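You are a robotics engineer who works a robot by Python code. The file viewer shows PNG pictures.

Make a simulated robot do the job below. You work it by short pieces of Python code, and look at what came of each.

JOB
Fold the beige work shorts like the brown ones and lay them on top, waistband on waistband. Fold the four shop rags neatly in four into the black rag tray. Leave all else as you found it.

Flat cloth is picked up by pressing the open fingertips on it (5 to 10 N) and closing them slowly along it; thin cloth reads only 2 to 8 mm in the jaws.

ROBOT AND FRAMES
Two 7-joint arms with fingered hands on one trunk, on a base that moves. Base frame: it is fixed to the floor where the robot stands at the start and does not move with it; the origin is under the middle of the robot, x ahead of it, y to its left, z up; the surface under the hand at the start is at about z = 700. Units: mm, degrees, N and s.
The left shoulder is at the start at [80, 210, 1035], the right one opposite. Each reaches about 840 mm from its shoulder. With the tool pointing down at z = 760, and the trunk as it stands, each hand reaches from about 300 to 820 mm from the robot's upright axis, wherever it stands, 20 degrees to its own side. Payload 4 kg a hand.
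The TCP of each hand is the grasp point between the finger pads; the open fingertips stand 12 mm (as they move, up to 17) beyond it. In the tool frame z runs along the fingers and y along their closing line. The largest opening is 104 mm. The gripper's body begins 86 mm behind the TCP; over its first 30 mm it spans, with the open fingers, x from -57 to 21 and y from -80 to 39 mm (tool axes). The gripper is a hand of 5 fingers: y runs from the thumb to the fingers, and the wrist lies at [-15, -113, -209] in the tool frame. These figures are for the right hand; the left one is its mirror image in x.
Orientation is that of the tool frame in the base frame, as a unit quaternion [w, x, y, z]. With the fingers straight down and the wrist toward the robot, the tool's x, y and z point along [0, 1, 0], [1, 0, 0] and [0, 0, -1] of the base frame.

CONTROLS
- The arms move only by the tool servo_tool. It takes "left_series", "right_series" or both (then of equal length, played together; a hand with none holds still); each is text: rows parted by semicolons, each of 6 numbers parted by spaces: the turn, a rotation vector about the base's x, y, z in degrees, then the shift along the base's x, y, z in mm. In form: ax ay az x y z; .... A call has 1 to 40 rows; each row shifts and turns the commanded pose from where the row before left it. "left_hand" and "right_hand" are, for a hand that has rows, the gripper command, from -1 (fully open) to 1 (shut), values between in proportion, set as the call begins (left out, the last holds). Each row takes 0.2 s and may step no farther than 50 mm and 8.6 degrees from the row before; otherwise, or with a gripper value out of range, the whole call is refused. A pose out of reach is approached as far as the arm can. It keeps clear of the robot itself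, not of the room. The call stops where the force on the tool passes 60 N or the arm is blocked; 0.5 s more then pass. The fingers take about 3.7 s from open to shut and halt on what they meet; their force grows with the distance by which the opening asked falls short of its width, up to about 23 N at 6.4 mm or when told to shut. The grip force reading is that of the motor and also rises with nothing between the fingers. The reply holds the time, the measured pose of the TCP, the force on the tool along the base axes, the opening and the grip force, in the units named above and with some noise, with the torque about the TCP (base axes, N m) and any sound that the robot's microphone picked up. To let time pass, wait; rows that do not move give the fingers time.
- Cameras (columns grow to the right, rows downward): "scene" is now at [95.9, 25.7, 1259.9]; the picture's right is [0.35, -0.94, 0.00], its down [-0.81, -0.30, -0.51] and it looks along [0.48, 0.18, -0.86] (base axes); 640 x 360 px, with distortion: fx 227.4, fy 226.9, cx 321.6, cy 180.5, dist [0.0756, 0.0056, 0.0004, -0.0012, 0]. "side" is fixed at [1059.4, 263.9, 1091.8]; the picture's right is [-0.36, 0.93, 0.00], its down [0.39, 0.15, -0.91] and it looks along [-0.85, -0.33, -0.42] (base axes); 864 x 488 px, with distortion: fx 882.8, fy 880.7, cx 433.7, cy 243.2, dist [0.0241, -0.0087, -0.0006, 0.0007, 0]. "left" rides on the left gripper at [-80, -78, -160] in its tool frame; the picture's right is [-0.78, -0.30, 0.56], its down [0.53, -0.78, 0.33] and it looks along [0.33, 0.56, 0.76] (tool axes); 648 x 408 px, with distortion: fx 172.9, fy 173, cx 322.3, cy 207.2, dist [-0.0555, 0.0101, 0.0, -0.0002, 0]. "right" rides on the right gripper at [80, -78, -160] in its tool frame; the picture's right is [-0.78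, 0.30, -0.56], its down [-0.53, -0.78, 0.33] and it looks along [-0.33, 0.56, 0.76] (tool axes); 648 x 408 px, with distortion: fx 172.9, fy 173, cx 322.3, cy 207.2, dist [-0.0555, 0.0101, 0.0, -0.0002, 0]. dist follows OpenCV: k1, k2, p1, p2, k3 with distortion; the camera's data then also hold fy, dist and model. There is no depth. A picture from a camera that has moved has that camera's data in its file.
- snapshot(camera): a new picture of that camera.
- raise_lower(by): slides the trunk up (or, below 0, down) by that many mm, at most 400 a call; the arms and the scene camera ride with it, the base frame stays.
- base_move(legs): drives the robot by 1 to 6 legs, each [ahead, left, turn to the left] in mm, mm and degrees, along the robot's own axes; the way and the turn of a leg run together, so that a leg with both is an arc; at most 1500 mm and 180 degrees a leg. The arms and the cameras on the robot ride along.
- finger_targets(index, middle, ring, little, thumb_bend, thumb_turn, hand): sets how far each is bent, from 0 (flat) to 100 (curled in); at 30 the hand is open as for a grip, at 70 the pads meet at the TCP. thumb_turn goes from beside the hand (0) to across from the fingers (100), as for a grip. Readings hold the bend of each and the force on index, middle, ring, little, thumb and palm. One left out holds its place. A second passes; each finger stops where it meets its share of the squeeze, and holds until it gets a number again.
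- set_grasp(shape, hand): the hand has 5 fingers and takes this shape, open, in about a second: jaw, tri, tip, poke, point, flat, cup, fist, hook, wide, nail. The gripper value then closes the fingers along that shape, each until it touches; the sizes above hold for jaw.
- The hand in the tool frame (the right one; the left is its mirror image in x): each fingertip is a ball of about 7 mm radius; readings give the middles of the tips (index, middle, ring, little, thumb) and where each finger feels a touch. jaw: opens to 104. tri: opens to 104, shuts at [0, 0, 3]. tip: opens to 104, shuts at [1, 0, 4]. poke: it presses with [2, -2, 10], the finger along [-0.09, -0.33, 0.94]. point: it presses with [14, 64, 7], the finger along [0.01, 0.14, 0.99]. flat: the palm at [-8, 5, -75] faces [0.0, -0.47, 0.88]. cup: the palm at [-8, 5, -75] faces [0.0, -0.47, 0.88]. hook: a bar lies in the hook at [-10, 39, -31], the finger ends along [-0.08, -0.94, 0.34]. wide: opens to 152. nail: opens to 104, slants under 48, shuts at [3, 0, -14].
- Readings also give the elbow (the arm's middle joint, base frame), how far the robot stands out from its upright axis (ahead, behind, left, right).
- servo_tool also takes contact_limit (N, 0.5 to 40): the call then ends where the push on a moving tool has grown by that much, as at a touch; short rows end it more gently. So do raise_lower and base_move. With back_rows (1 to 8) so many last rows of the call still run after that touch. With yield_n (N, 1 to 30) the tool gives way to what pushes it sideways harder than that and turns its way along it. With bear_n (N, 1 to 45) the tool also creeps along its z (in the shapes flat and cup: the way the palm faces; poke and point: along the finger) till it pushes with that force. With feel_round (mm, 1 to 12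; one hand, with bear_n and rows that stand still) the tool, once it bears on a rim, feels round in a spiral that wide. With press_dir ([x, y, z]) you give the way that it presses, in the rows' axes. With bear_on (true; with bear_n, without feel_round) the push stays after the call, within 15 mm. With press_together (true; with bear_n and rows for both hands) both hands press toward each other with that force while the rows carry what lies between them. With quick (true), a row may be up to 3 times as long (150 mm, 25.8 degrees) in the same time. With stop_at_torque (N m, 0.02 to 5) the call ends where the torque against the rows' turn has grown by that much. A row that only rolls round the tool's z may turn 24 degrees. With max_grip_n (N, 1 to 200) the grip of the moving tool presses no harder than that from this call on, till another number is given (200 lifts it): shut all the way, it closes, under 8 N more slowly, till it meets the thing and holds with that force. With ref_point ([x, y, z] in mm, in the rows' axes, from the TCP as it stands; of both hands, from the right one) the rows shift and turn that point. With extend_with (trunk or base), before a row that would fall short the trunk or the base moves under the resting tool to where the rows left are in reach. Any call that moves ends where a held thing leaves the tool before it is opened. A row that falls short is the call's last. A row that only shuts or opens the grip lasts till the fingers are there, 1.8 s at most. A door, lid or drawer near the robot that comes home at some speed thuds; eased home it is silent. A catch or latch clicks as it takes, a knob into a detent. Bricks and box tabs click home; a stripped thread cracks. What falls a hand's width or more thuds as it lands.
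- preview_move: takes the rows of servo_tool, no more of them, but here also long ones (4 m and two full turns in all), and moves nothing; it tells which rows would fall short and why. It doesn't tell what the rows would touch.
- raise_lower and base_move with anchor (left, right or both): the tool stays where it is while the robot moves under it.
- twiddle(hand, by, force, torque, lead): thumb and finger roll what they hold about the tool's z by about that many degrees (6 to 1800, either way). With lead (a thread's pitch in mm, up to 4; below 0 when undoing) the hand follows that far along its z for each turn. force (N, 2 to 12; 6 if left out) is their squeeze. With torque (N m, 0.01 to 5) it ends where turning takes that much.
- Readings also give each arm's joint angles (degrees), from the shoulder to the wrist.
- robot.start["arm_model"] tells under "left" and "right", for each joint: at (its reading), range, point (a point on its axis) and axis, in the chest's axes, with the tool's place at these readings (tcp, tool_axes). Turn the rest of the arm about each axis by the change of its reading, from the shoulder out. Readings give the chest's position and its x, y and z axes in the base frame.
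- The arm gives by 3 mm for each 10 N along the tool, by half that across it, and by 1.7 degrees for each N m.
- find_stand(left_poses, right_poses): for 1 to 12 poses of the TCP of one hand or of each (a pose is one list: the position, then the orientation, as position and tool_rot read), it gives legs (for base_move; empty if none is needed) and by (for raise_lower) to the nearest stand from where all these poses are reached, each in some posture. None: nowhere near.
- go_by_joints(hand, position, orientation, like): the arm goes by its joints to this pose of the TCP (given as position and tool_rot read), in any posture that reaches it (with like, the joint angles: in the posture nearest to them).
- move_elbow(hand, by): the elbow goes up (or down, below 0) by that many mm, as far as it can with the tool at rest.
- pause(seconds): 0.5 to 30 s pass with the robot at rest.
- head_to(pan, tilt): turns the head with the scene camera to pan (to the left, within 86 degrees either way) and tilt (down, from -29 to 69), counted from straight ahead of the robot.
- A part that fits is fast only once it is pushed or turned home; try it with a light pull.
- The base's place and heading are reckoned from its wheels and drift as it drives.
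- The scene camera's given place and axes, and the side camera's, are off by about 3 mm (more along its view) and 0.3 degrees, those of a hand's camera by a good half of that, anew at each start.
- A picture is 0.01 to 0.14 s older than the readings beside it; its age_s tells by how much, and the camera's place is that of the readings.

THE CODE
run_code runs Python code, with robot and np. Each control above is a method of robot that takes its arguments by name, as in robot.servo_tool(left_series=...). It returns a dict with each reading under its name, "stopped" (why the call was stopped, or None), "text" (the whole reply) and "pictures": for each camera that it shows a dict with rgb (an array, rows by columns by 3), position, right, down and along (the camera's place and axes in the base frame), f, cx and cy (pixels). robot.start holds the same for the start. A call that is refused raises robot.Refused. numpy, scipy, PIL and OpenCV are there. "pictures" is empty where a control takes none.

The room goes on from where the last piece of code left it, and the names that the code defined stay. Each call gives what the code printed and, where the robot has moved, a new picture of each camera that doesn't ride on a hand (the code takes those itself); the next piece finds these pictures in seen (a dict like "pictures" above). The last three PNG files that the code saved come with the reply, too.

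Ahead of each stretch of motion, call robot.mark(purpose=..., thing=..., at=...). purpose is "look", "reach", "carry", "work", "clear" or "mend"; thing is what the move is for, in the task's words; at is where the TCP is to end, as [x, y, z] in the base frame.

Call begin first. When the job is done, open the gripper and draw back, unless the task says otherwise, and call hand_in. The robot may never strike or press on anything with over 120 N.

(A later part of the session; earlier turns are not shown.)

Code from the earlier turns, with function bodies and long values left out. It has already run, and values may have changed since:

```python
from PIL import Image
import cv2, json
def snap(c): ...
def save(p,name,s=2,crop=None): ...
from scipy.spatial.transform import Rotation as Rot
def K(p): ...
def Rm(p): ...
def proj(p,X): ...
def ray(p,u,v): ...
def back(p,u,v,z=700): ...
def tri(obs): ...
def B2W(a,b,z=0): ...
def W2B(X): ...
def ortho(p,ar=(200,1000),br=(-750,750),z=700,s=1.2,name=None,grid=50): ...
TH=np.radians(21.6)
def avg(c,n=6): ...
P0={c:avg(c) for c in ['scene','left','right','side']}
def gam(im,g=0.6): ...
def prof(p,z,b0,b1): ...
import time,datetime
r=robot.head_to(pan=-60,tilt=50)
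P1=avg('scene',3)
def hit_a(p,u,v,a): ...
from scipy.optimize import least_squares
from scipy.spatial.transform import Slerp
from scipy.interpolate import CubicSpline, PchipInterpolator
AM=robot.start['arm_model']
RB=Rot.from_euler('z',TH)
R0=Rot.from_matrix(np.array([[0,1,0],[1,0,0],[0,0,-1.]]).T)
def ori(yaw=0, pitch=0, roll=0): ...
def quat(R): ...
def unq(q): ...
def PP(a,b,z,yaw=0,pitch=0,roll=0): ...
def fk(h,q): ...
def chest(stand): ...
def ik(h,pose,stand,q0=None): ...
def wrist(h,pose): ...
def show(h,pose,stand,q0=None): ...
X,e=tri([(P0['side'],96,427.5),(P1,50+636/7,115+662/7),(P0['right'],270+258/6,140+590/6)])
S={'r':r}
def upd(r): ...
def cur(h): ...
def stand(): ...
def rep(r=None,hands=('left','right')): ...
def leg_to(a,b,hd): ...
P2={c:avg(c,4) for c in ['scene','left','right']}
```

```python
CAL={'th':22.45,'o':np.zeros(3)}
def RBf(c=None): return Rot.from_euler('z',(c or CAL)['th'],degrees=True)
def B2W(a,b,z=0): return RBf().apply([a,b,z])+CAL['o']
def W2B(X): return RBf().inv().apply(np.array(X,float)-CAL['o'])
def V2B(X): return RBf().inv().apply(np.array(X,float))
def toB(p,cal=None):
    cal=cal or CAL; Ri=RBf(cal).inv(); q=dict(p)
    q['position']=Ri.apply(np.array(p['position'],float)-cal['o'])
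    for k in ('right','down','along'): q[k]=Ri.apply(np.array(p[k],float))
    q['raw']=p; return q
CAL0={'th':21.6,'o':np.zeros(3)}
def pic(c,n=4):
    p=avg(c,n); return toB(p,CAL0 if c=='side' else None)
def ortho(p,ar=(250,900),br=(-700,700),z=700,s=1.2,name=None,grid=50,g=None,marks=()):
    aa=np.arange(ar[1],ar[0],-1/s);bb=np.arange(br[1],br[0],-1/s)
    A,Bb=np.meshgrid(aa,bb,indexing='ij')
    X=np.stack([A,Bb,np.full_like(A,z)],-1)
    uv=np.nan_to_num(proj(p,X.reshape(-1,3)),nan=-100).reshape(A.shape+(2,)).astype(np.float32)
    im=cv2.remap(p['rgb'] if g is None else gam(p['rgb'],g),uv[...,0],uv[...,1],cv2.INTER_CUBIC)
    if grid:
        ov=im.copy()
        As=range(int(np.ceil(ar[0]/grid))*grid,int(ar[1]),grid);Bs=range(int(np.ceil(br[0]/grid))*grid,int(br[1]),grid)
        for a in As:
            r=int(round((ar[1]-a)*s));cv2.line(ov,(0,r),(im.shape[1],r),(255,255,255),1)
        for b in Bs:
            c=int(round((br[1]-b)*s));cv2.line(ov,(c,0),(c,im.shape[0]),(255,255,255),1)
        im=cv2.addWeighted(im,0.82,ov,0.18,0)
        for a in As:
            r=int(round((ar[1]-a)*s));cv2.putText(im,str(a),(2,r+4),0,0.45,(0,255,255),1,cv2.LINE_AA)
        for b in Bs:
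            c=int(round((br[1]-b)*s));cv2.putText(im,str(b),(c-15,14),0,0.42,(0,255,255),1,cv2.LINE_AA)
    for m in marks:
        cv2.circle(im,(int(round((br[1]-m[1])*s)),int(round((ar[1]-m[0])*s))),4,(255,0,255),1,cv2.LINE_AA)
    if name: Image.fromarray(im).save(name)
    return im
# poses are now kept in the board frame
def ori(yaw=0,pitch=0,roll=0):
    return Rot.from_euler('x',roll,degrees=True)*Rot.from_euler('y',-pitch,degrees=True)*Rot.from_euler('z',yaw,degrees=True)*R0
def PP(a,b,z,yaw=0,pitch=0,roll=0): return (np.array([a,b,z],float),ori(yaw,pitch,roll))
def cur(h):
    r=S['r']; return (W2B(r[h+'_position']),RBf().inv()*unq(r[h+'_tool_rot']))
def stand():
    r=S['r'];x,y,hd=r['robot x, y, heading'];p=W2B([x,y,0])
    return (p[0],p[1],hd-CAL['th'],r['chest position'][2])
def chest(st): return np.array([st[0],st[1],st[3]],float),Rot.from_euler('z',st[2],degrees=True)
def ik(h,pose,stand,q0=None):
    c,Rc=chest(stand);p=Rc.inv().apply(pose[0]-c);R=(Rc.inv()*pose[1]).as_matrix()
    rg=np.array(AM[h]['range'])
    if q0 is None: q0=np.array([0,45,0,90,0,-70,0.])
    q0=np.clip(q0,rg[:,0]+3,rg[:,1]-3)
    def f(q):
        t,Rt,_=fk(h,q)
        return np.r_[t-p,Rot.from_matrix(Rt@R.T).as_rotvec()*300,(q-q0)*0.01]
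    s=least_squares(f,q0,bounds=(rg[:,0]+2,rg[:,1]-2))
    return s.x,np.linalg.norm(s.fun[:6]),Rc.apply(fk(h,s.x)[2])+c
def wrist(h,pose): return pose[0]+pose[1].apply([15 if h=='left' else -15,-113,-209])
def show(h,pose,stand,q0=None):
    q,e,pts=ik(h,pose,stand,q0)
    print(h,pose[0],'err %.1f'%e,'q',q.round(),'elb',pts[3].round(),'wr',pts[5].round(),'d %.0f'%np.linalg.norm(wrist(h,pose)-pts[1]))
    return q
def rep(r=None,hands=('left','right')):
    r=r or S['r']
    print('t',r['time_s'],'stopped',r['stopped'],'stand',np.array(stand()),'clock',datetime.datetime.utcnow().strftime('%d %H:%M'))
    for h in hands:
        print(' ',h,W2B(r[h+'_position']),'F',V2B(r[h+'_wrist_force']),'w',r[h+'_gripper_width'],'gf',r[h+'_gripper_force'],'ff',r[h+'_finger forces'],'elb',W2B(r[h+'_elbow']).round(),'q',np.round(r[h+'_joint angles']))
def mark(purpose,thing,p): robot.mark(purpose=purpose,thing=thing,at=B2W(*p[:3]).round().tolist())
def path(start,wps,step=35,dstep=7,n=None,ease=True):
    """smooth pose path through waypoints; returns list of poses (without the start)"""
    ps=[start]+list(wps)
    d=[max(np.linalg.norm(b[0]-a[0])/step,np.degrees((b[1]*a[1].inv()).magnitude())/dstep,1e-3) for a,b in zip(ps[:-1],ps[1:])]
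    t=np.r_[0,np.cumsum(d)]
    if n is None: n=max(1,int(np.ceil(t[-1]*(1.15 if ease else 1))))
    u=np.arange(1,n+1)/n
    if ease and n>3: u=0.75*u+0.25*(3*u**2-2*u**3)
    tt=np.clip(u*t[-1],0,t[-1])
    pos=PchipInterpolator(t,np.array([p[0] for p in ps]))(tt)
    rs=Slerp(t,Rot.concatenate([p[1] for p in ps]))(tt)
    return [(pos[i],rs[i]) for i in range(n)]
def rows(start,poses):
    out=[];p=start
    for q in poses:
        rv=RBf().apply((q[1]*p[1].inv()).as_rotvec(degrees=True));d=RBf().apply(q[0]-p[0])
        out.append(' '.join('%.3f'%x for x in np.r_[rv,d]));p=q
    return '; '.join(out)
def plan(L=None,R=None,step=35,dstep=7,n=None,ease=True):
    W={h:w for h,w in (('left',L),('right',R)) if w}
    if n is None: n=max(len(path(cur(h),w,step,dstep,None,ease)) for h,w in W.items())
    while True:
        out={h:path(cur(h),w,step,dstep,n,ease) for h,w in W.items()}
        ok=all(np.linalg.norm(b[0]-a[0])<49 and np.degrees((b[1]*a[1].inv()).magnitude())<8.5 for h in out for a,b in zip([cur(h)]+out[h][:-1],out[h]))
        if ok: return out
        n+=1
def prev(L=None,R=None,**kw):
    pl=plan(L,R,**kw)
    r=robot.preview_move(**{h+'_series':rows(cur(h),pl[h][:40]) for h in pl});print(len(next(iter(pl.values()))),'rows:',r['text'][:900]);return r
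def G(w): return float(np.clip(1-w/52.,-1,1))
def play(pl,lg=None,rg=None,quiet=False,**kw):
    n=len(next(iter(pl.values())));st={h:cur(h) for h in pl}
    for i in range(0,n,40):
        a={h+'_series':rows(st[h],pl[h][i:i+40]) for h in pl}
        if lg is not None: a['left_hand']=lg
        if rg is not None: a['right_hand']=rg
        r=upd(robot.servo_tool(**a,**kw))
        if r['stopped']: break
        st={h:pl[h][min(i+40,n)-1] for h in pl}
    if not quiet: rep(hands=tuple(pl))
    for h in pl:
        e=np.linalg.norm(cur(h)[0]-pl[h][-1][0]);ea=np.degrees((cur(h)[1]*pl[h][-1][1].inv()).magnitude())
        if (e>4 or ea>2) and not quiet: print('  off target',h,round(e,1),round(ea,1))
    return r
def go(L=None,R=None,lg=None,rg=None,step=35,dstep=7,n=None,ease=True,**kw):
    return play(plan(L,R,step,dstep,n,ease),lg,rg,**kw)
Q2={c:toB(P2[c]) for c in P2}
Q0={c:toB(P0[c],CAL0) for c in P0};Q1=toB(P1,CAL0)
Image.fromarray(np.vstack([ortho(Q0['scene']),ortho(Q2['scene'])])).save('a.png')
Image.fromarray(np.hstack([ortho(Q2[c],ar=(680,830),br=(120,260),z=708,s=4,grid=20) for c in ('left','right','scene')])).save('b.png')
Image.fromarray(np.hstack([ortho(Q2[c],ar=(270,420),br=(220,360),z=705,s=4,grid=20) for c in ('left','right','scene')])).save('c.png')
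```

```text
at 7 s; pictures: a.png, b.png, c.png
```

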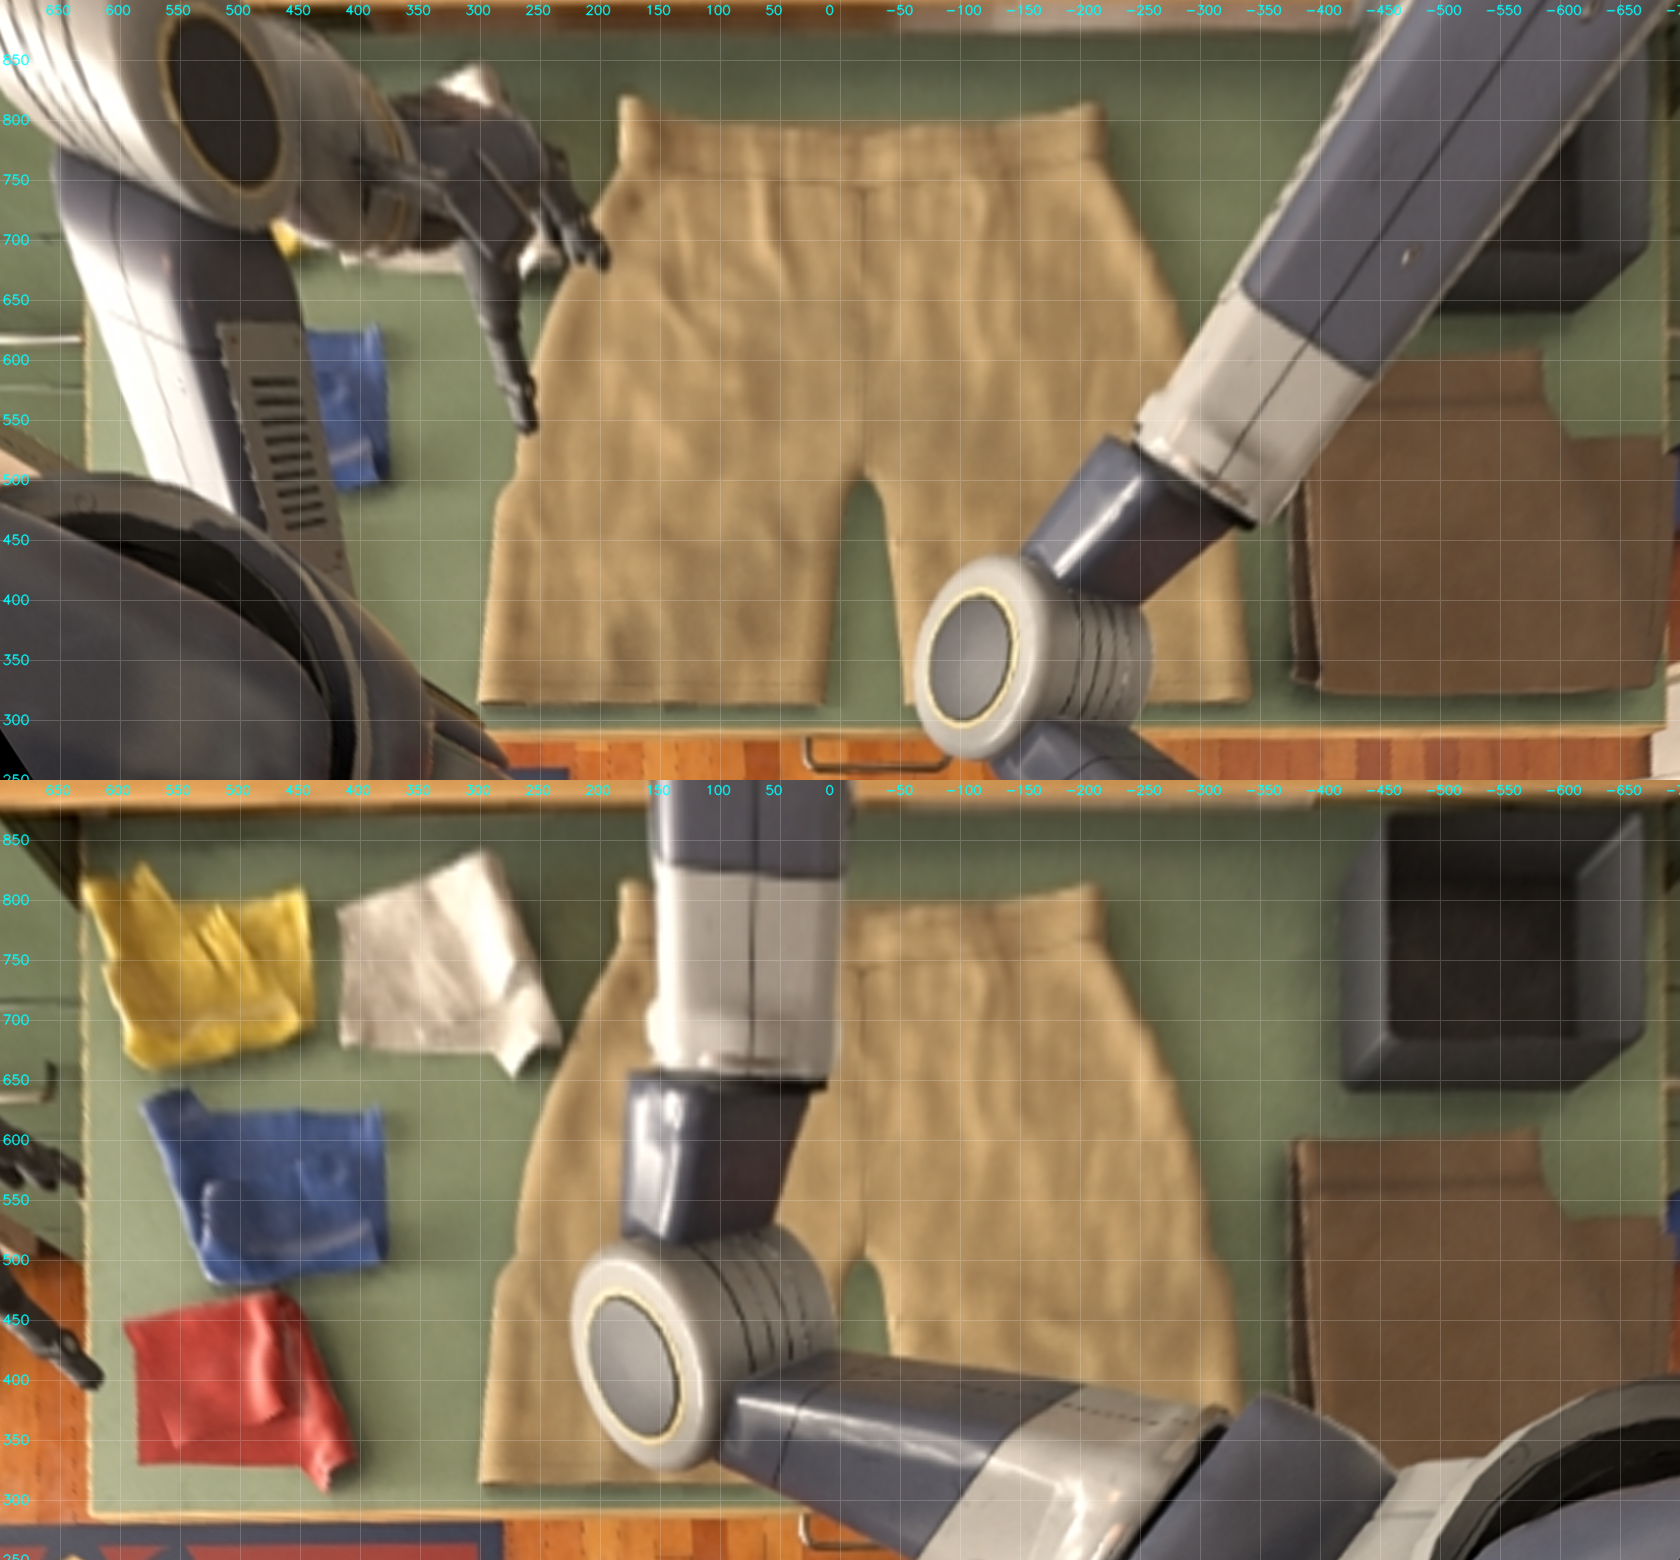

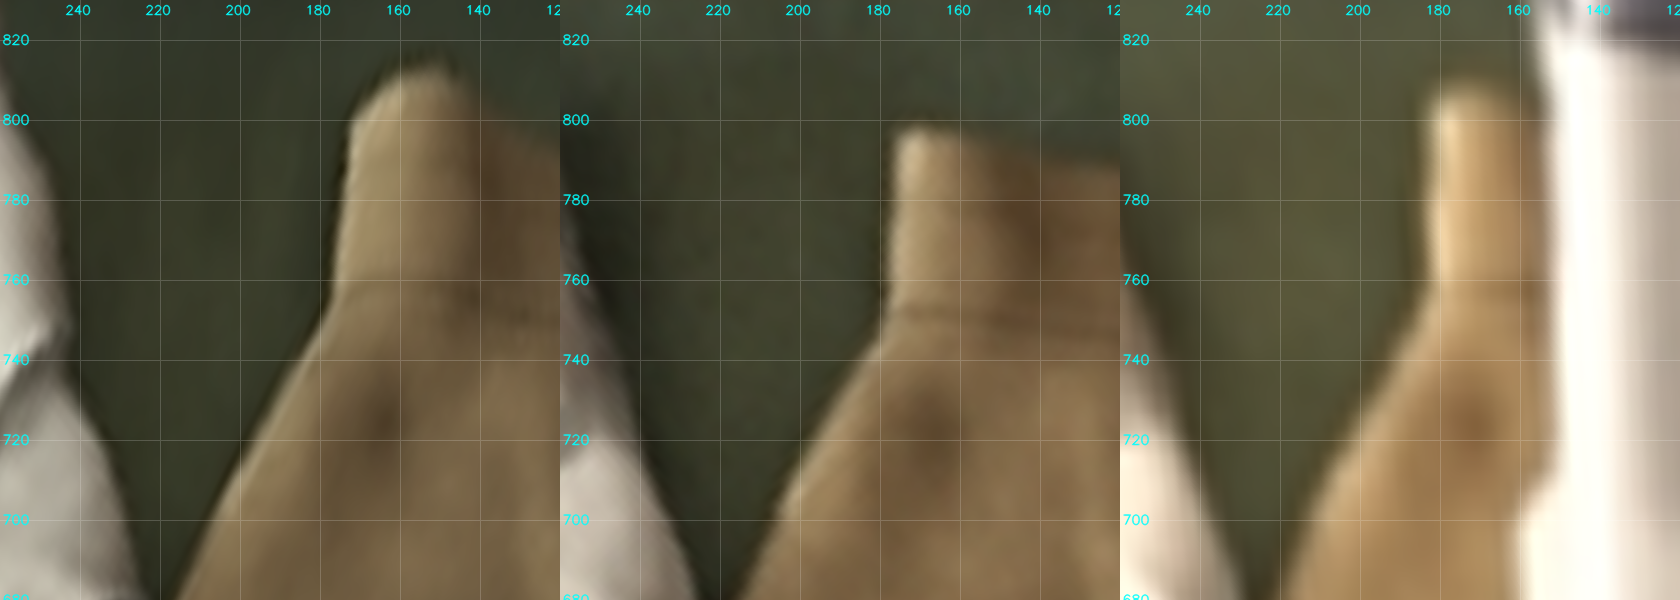

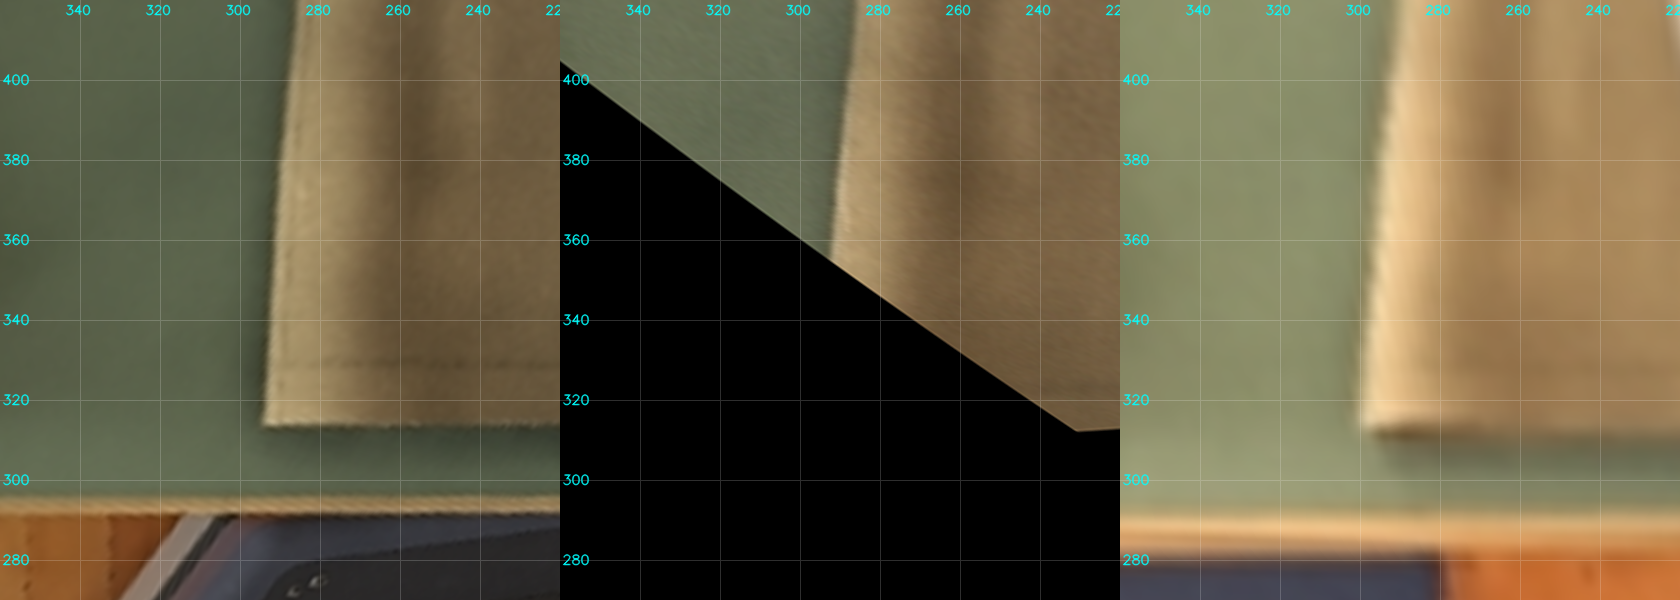

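```python
Lw=[PP(345,330,800,-60),PP(336,281,745,-92)]
Rw=[PP(690,150,830,55,25),PP(725,172,748,72,35)]
r=prev(Lw,Rw,step=35,dstep=7)
print({k:v for k,v in r.items() if k not in('pictures','text')})
```

```text
17 rows: every row is in reach
left fingertips at the last pose, as now bent (base frame): [[217.0, 331.0, 743.0], [233.0, 336.0, 742.0], [250.0, 341.0, 746.0], [263.0, 349.0, 765.0], [182.0, 443.0, 744.0]]
right fingertips at the last pose, as now bent (base frame): [[592.0, 492.0, 754.0], [607.0, 494.0, 762.0], [619.0, 493.0, 775.0], [622.0, 487.0, 798.0], [612.0, 378.0, 737.0]]
{'stopped': None, 'every row is in reach': '', 'left fingertips at the last pose, as now bent (base frame)': [[217.0, 331.0, 743.0], [233.0, 336.0, 742.0], [250.0, 341.0, 746.0], [263.0, 349.0, 765.0], [182.0, 443.0, 744.0]], 'right fingertips at the last pose, as now bent (base frame)': [[592.0, 492.0, 754.0], [607.0, 494.0, 762.0], [619.0, 493.0, 775.0], [622.0, 487.0, 798.0], [612.0, 378.0, 737.0]]}
at 7 s; pictures: scene, side
```

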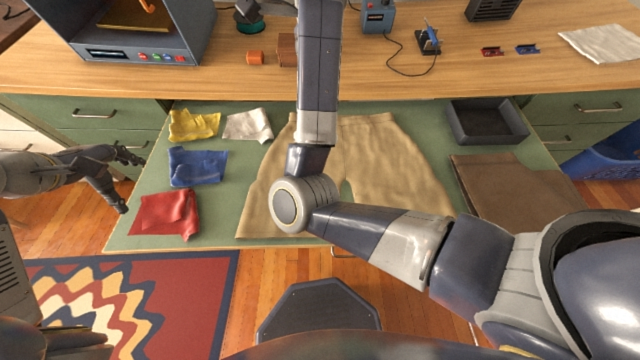

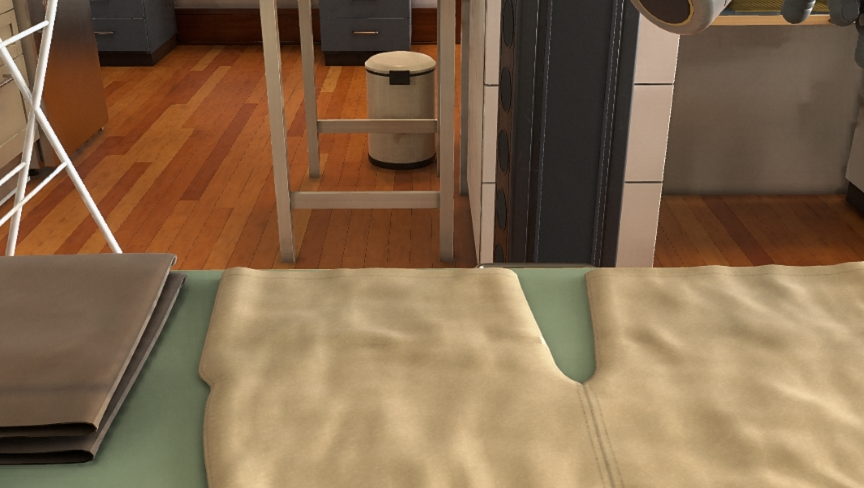

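```python
mark('reach','beige work shorts',(336,281,712))
go(Lw,Rw,lg=G(30),rg=G(30))
for h in ('left','right'): print(S['r'][h+'_fingertips'])
Q={c:pic(c) for c in ('left','right')}
save(Q['left'],'a.png',2);save(Q['right'],'b.png',2)
Image.fromarray(np.hstack([ortho(Q['left'],ar=(270,420),br=(220,360),z=705,s=4,grid=20),ortho(Q['right'],ar=(680,830),br=(120,260),z=708,s=4,grid=20)])).save('c.png')
```

```text
t 11.5 stopped None stand [  18.3   54.1    7.9 1109.6] clock 05 13:56
  left [335.3 280.5 745.6] F [1.6 1.3 0.4] w 28.8 gf 0.1 ff [0.0, 0.1, 0.1, 0.0, 0.0, 0.0] elb [ 73. 437. 857.] q [  75.   33.  -80.  103.   72. -100.  -77.]
  right [724.2 172.  749.1] F [-1.5 -0.5  0.2] w 31.2 gf 0.1 ff [0.0, 0.0, 0.0, 0.1, 0.0, 0.1] elb [292.  -9. 897.] q [-28.  48.  31.  45.  14. -42. -86.]
[[-5.5, 22.6, 4.1], [10.7, 21.6, 3.6], [26.6, 23.6, 0.3], [41.9, 24.9, -12.4], [0.2, -22.7, 3.4]]
[[5.8, 22.5, 3.8], [-11.3, 21.5, 4.4], [-26.7, 22.9, -0.3], [-41.9, 25.6, -12.3], [-0.5, -23.2, 3.2]]
at 12 s; pictures: scene, side, a.png, b.png, c.png
```

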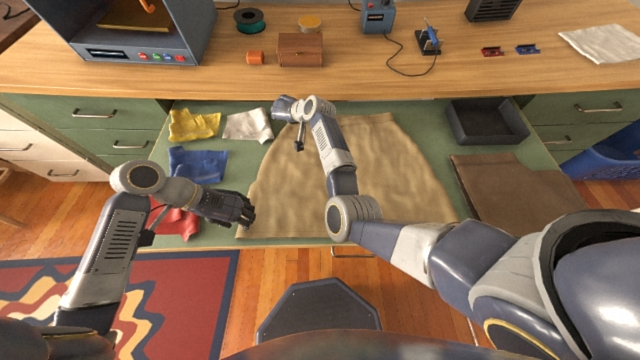

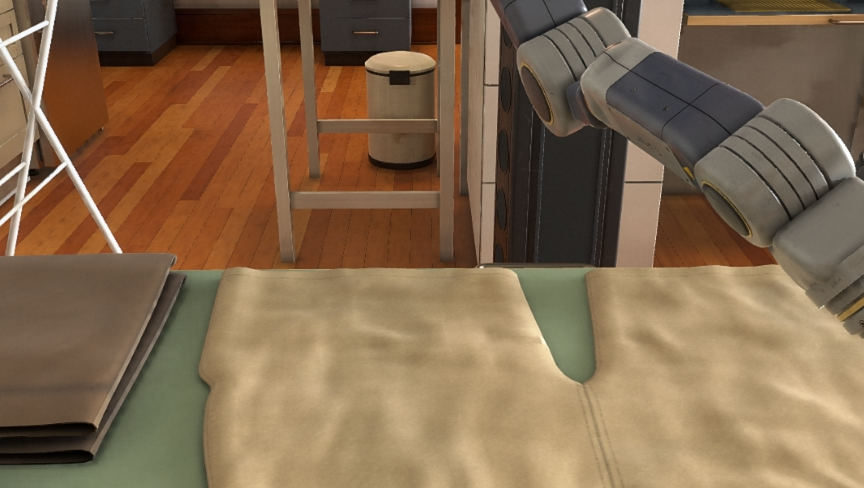

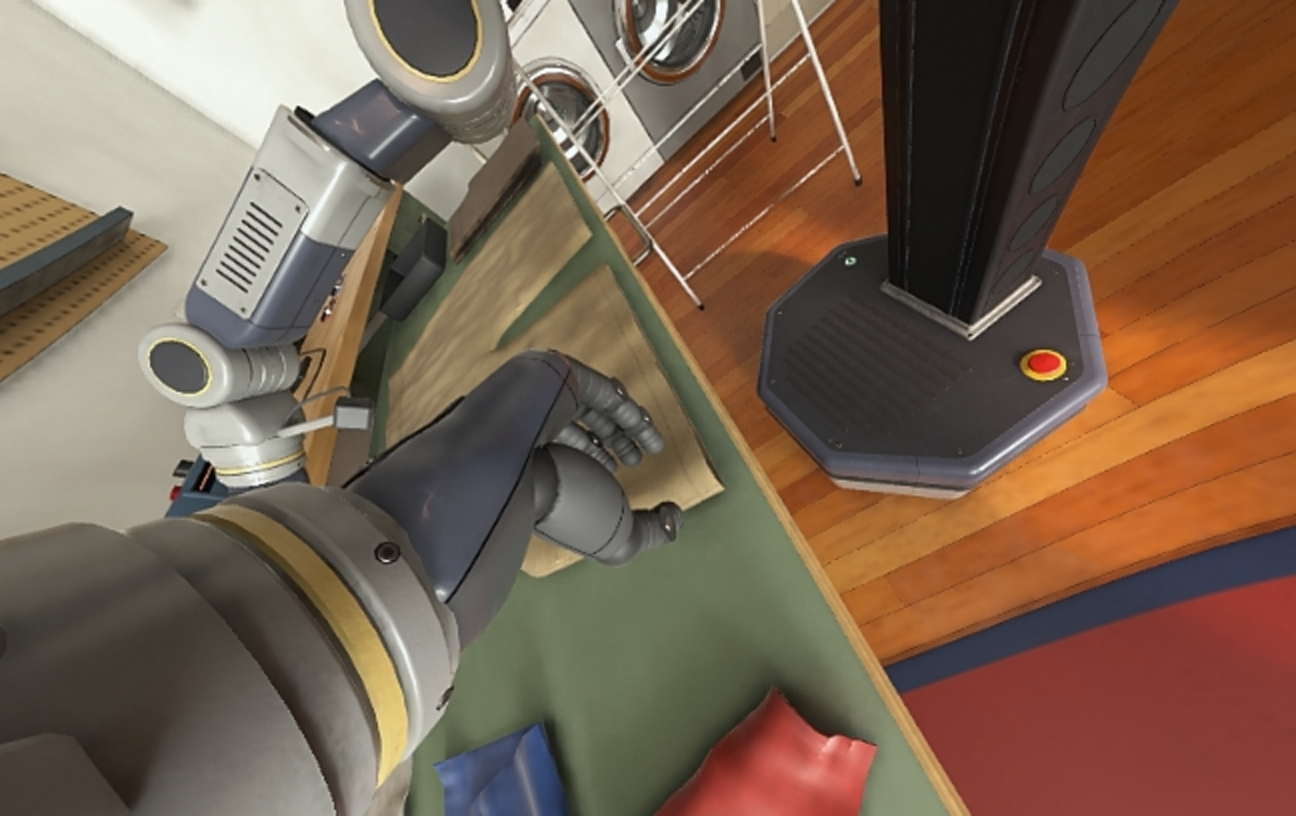

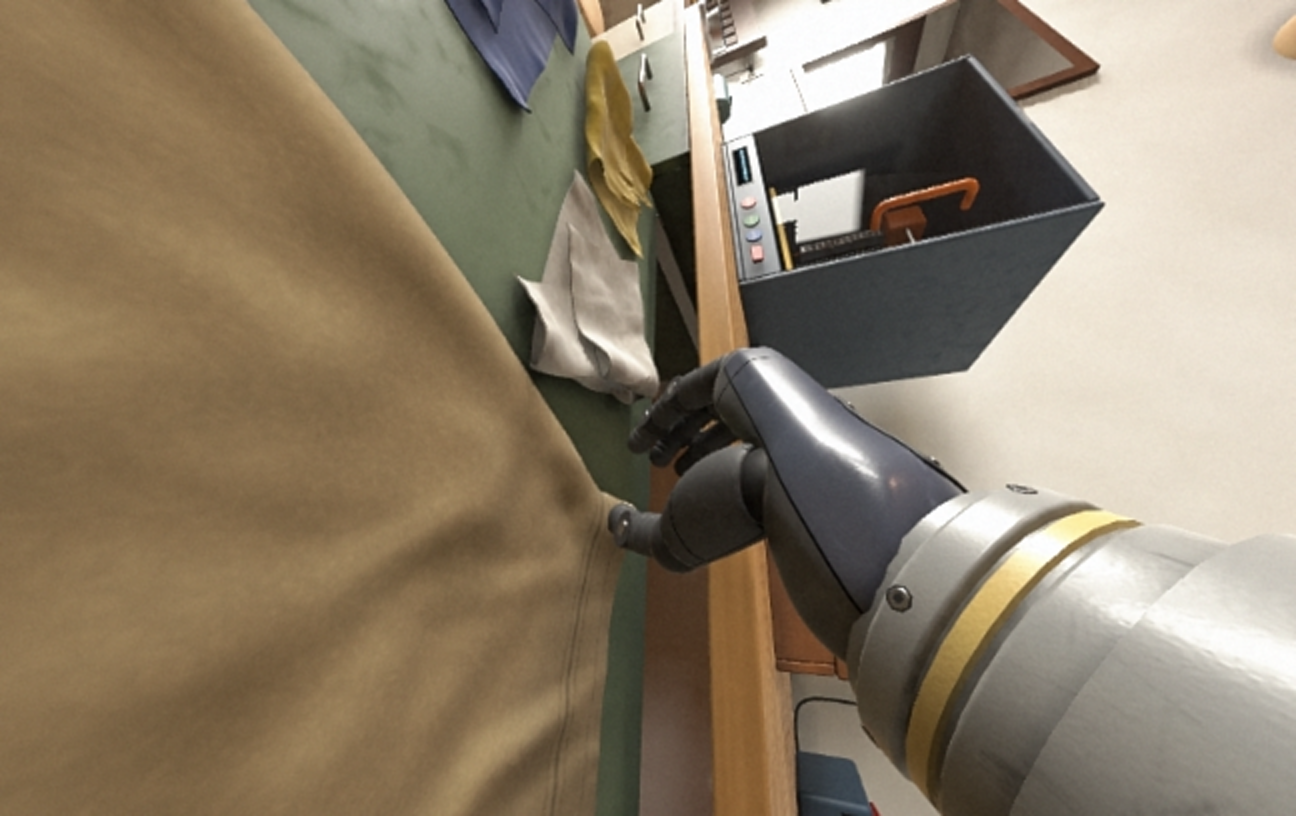

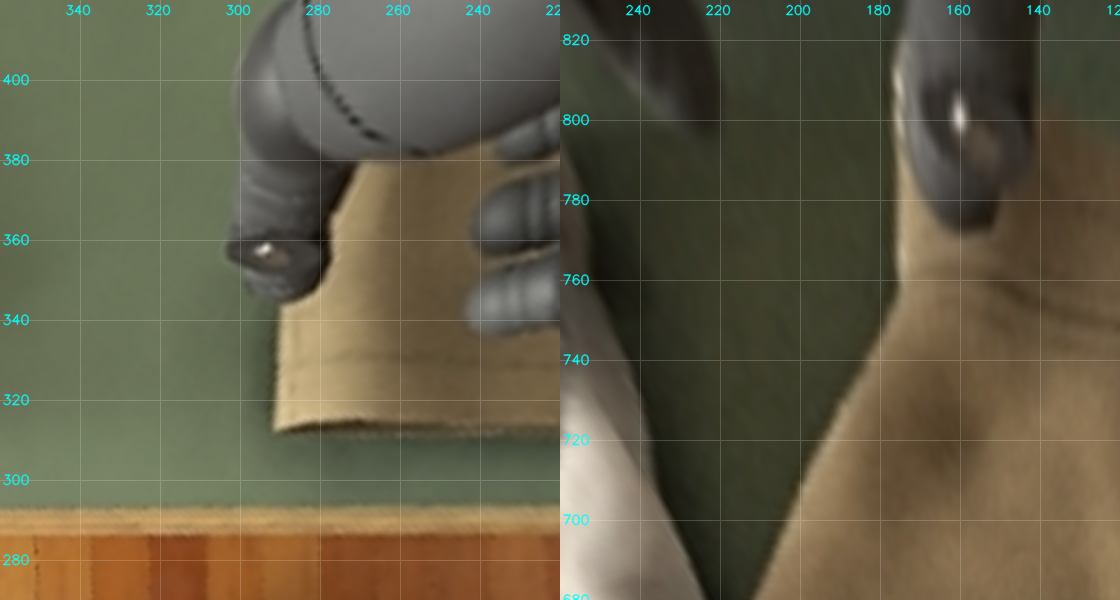

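```python
def still(n): return '; '.join(['0 0 0 0 0 0']*n)
def press(hands,f=7,n=5,g=None,**kw):
    a={h+'_series':still(n) for h in hands}
    if g is not None: a.update({h+'_hand':g for h in hands})
    r=upd(robot.servo_tool(**a,bear_n=f,press_dir=[0,0,-1],**kw));rep(hands=hands);return r
go([PP(336,279,717,-92)],[PP(738,171,719,72,35)],step=9,n=5)
r=press(('left','right'),7,6)
print(r['text'][:400])
Q={c:pic(c,2) for c in ('left','right')}
def tipcrop(p,s=6,g=0.75): return cv2.resize(gam(p['rgb'][180:310,250:400],g),None,fx=s,fy=s,interpolation=cv2.INTER_CUBIC)
Image.fromarray(np.hstack([tipcrop(Q['left']),tipcrop(Q['right'])])).save('a.png')
```

```text
t 12.9 stopped None stand [  18.3   54.1    7.9 1109.6] clock 05 13:57
  left [336.1 279.3 716.8] F [1.7 0.1 1.3] w 28.8 gf 0.1 ff [0.0, 0.0, 0.0, 0.1, 0.0, 0.1] elb [ 65. 427. 851.] q [ 77.  31. -84. 100.  68. -97. -81.]
  right [738.2 170.5 719.3] F [-1.3  0.4  2.1] w 31.2 gf 0.1 ff [0.1, 0.1, 0.0, 0.1, 0.1, 0.0] elb [307. -16. 906.] q [-25.  50.  31.  34.  19. -35. -94.]
t 14.3 stopped None stand [  18.3   54.1    7.9 1109.8] clock 05 13:57
  left [335.7 278.4 713.1] F [1.7 0.9 5.4] w 29.5 gf 0.0 ff [0.1, 0.1, 0.0, 0.0, 0.0, 0.0] elb [ 63. 424. 850.] q [ 77.  30. -84.  99.  68. -97. -82.]
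  right [737.5 171.  716.2] F [-3.6 -0.8  7.7] w 28.2 gf 0.1 ff [0.0, 0.1, 0.0, 0.0, 0.5, 0.1] elb [309. -15. 907.] q [-24.  51.  31.  33.  19. -34. -94.]
time_s: 14.3
left_position: [203.9, 385.5, 713.1]
left_tool_rot: [0.0, 0.984, 0.176, 0.003]
left_wrist_force: [1.2, 1.5, 5.4]
left_mean force: [1.44, 0.87, 2.45]
left_torque: [-0.13, 0.12, -0.06]
left_gripper_width: 29.5
left_gripper_force: 0.0
left_shape: jaw
left_bend: [60.0, 59.0, 58.0, 58.0, 59.0, 100.0]
left_finger forces: [0.1, 0.1, 0.0, 0.0, 0.0, 0.0]
left_fingertips: [[-5.2, 20.3, 4.3], [1
at 14 s; pictures: scene, side, a.png
```

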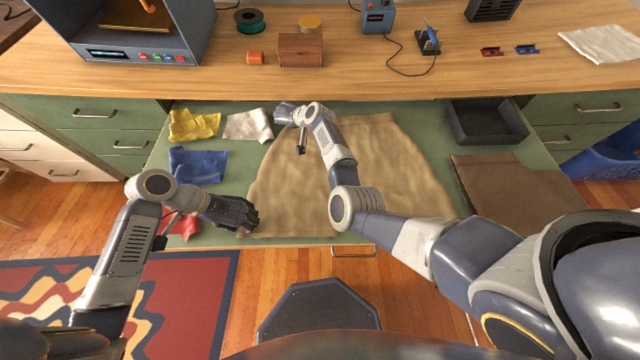

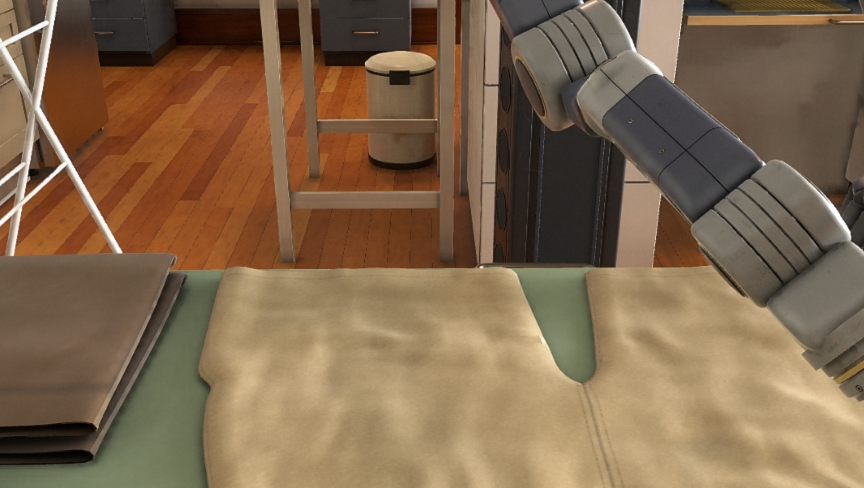

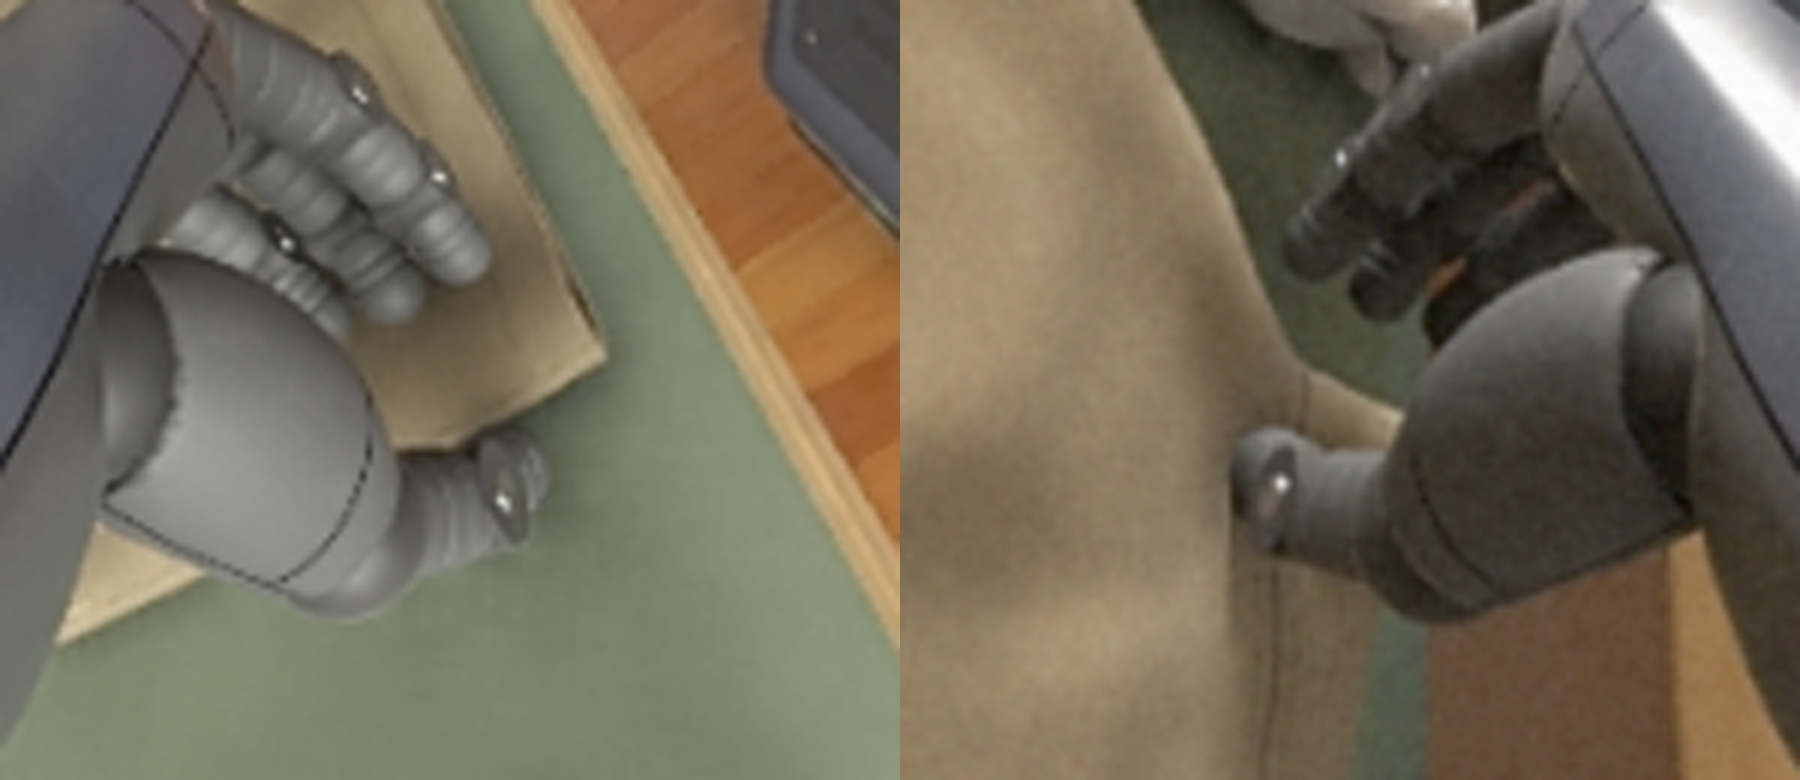

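```python
r=press(('left','right'),7,9,g=1)
for h in ('left','right'): print(S['r'][h+'_fingertips'])
print(r['text'][-900:])
Q={c:pic(c,2) for c in ('left','right')}
Image.fromarray(np.hstack([tipcrop(Q['left']),tipcrop(Q['right'])])).save('a.png')
```

```text
t 18.0 stopped None stand [  18.3   54.1    7.9 1109.7] clock 05 13:58
  left [336.8 277.8 712.1] F [ 3.3 -2.   6.9] w 0.0 gf 22.8 ff [0.0, 0.0, 0.0, 0.1, 0.0, 0.1] elb [ 64. 424. 849.] q [ 77.  30. -84.  99.  68. -97. -82.]
  right [738.2 171.7 714.8] F [-2.2  0.6  7.3] w 0.0 gf 23.1 ff [0.1, 0.0, 0.0, 0.0, 0.1, 0.0] elb [309. -16. 907.] q [-24.  51.  31.  33.  20. -34. -95.]
[[-8.8, 1.1, 2.4], [11.3, 8.5, 2.8], [27.7, 2.6, -0.3], [42.0, 4.2, -11.2], [0.5, 7.3, -0.9]]
[[6.1, 2.1, 3.9], [-11.0, 2.4, 4.1], [-27.8, -1.4, 0.1], [-41.6, 1.6, -11.3], [-1.4, -0.2, 1.8]]
t_wrist_force: [-2.3, -0.3, 7.3]
right_mean force: [-1.6, -0.32, 7.28]
right_torque: [-0.03, 0.02, -0.07]
right_gripper_width: 0.0
right_gripper_force: 23.1
right_shape: jaw
right_bend: [70.0, 71.0, 72.0, 72.0, 70.0, 100.0]
right_finger forces: [0.1, 0.0, 0.0, 0.0, 0.1, 0.0]
right_fingertips: [[6.1, 2.1, 3.9], [-11.0, 2.4, 4.1], [-27.8, -1.4, 0.1], [-41.6, 1.6, -11.3], [-1.4, -0.2, 1.8]]
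right_joint angles: [-24.3, 50.8, 30.8, 32.8, 20.4, -34.0, -95.4]
right_elbow: [292.0, 103.0, 907.0]
left joints allow a turn about the tool's z of: [160.0, -170.0]
right joints allow a turn about the tool's z of: [90.0, -30.0]
trunk travel left (down, up): [-485.0, 355.0]
robot x, y, heading: [-3.7, 57.0, 30.3]
stands out: [760.0, 270.0, 430.0, 300.0]
chest position: [-2.1, 59.6, 1109.7]
chest axes: [[0.8643, 0.503, -0.0014], [-0.503, 0.8643, -0.0006], [0.0009, 0.0012, 1.0]]
head pan, tilt: [-8.0, 59.0]
at 18 s; pictures: scene, side, a.png
```

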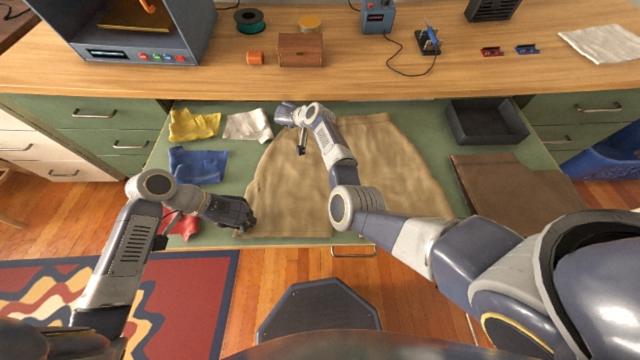

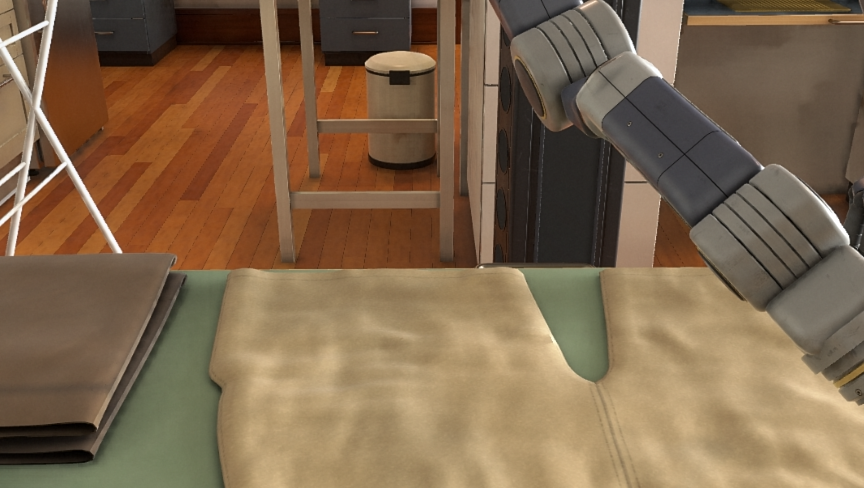

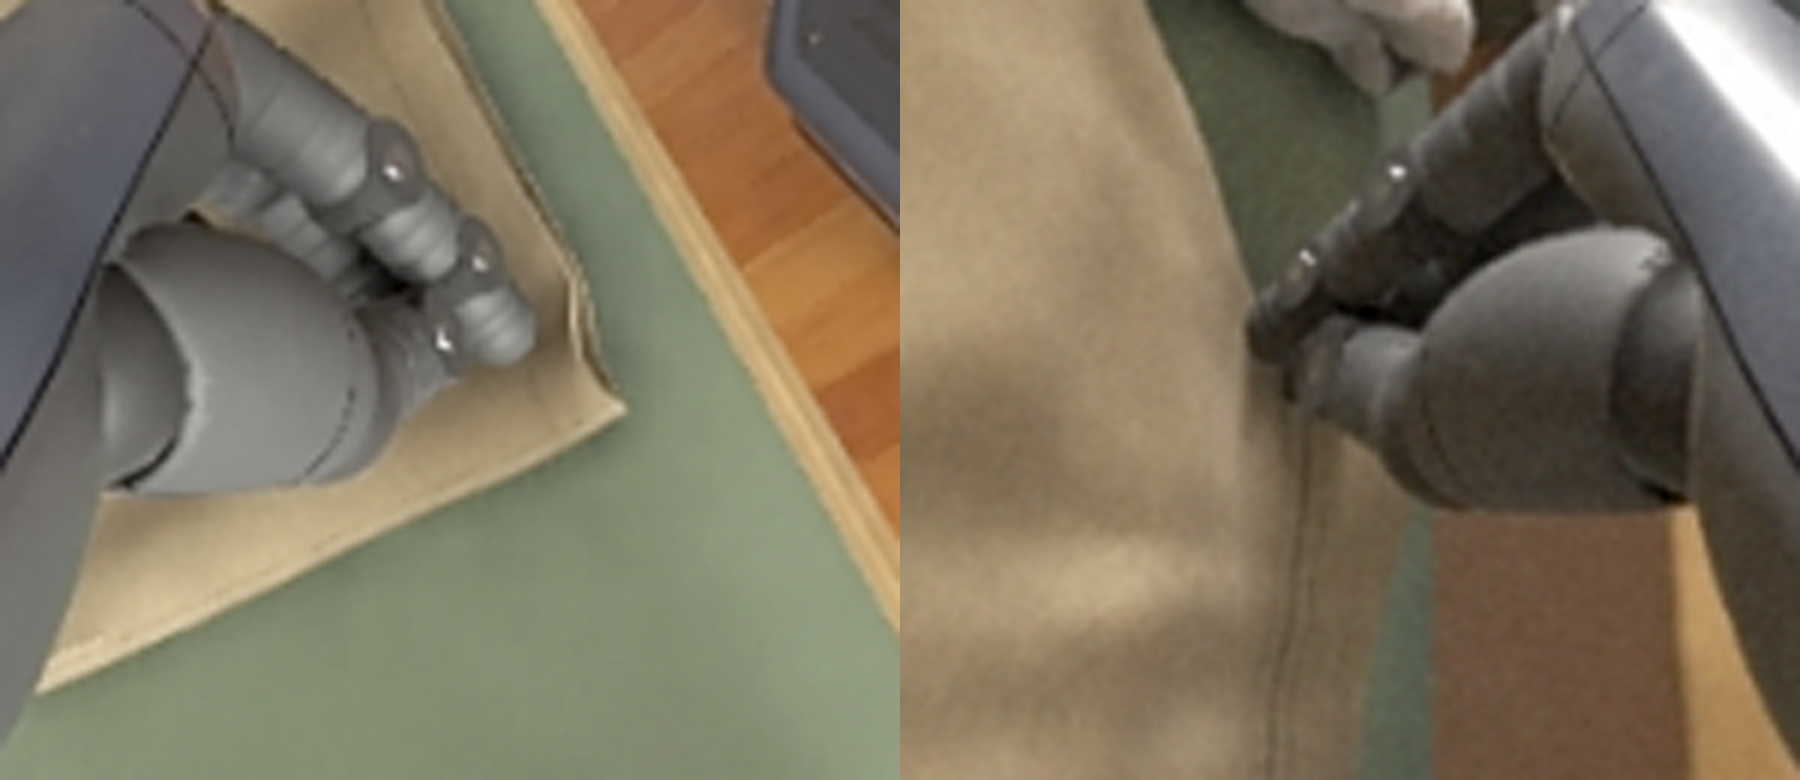

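```python
mark('work','beige work shorts',(338,274,738))
go([PP(338,275,737,-92)],[PP(734,169,738,72,35)],step=8)
for h in ('left','right'): print(S['r'][h+'_fingertips'])
Q={c:pic(c,2) for c in ('left','right')}
Image.fromarray(np.hstack([tipcrop(Q['left']),tipcrop(Q['right'])])).save('a.png')
```

```text
t 19.4 stopped None stand [  18.3   54.1    7.9 1109.6] clock 05 13:58
  left [336.8 276.8 734.5] F [ 0.2  0.8 -0.1] w 0.0 gf 3.6 ff [0.1, 0.0, 0.0, 0.0, 0.0, 0.0] elb [ 71. 432. 853.] q [ 75.  32. -81. 102.  70. -99. -77.]
  right [733.4 169.  734.5] F [-0.6 -1.1 -1.1] w 0.0 gf 11.3 ff [0.0, 0.0, 0.1, 0.0, 0.1, 0.0] elb [303. -14. 902.] q [-26.  50.  30.  40.  16. -39. -89.]
[[-6.6, 0.3, 2.2], [11.8, 9.3, 4.2], [27.3, 4.4, 0.0], [41.9, 4.8, -12.2], [1.9, 6.6, -0.8]]
[[6.2, 0.8, 2.6], [-11.4, 5.3, 5.1], [-28.4, 3.1, -0.1], [-42.1, 5.3, -11.7], [-3.1, 0.0, 1.8]]
at 19 s; pictures: scene, side, a.png
```

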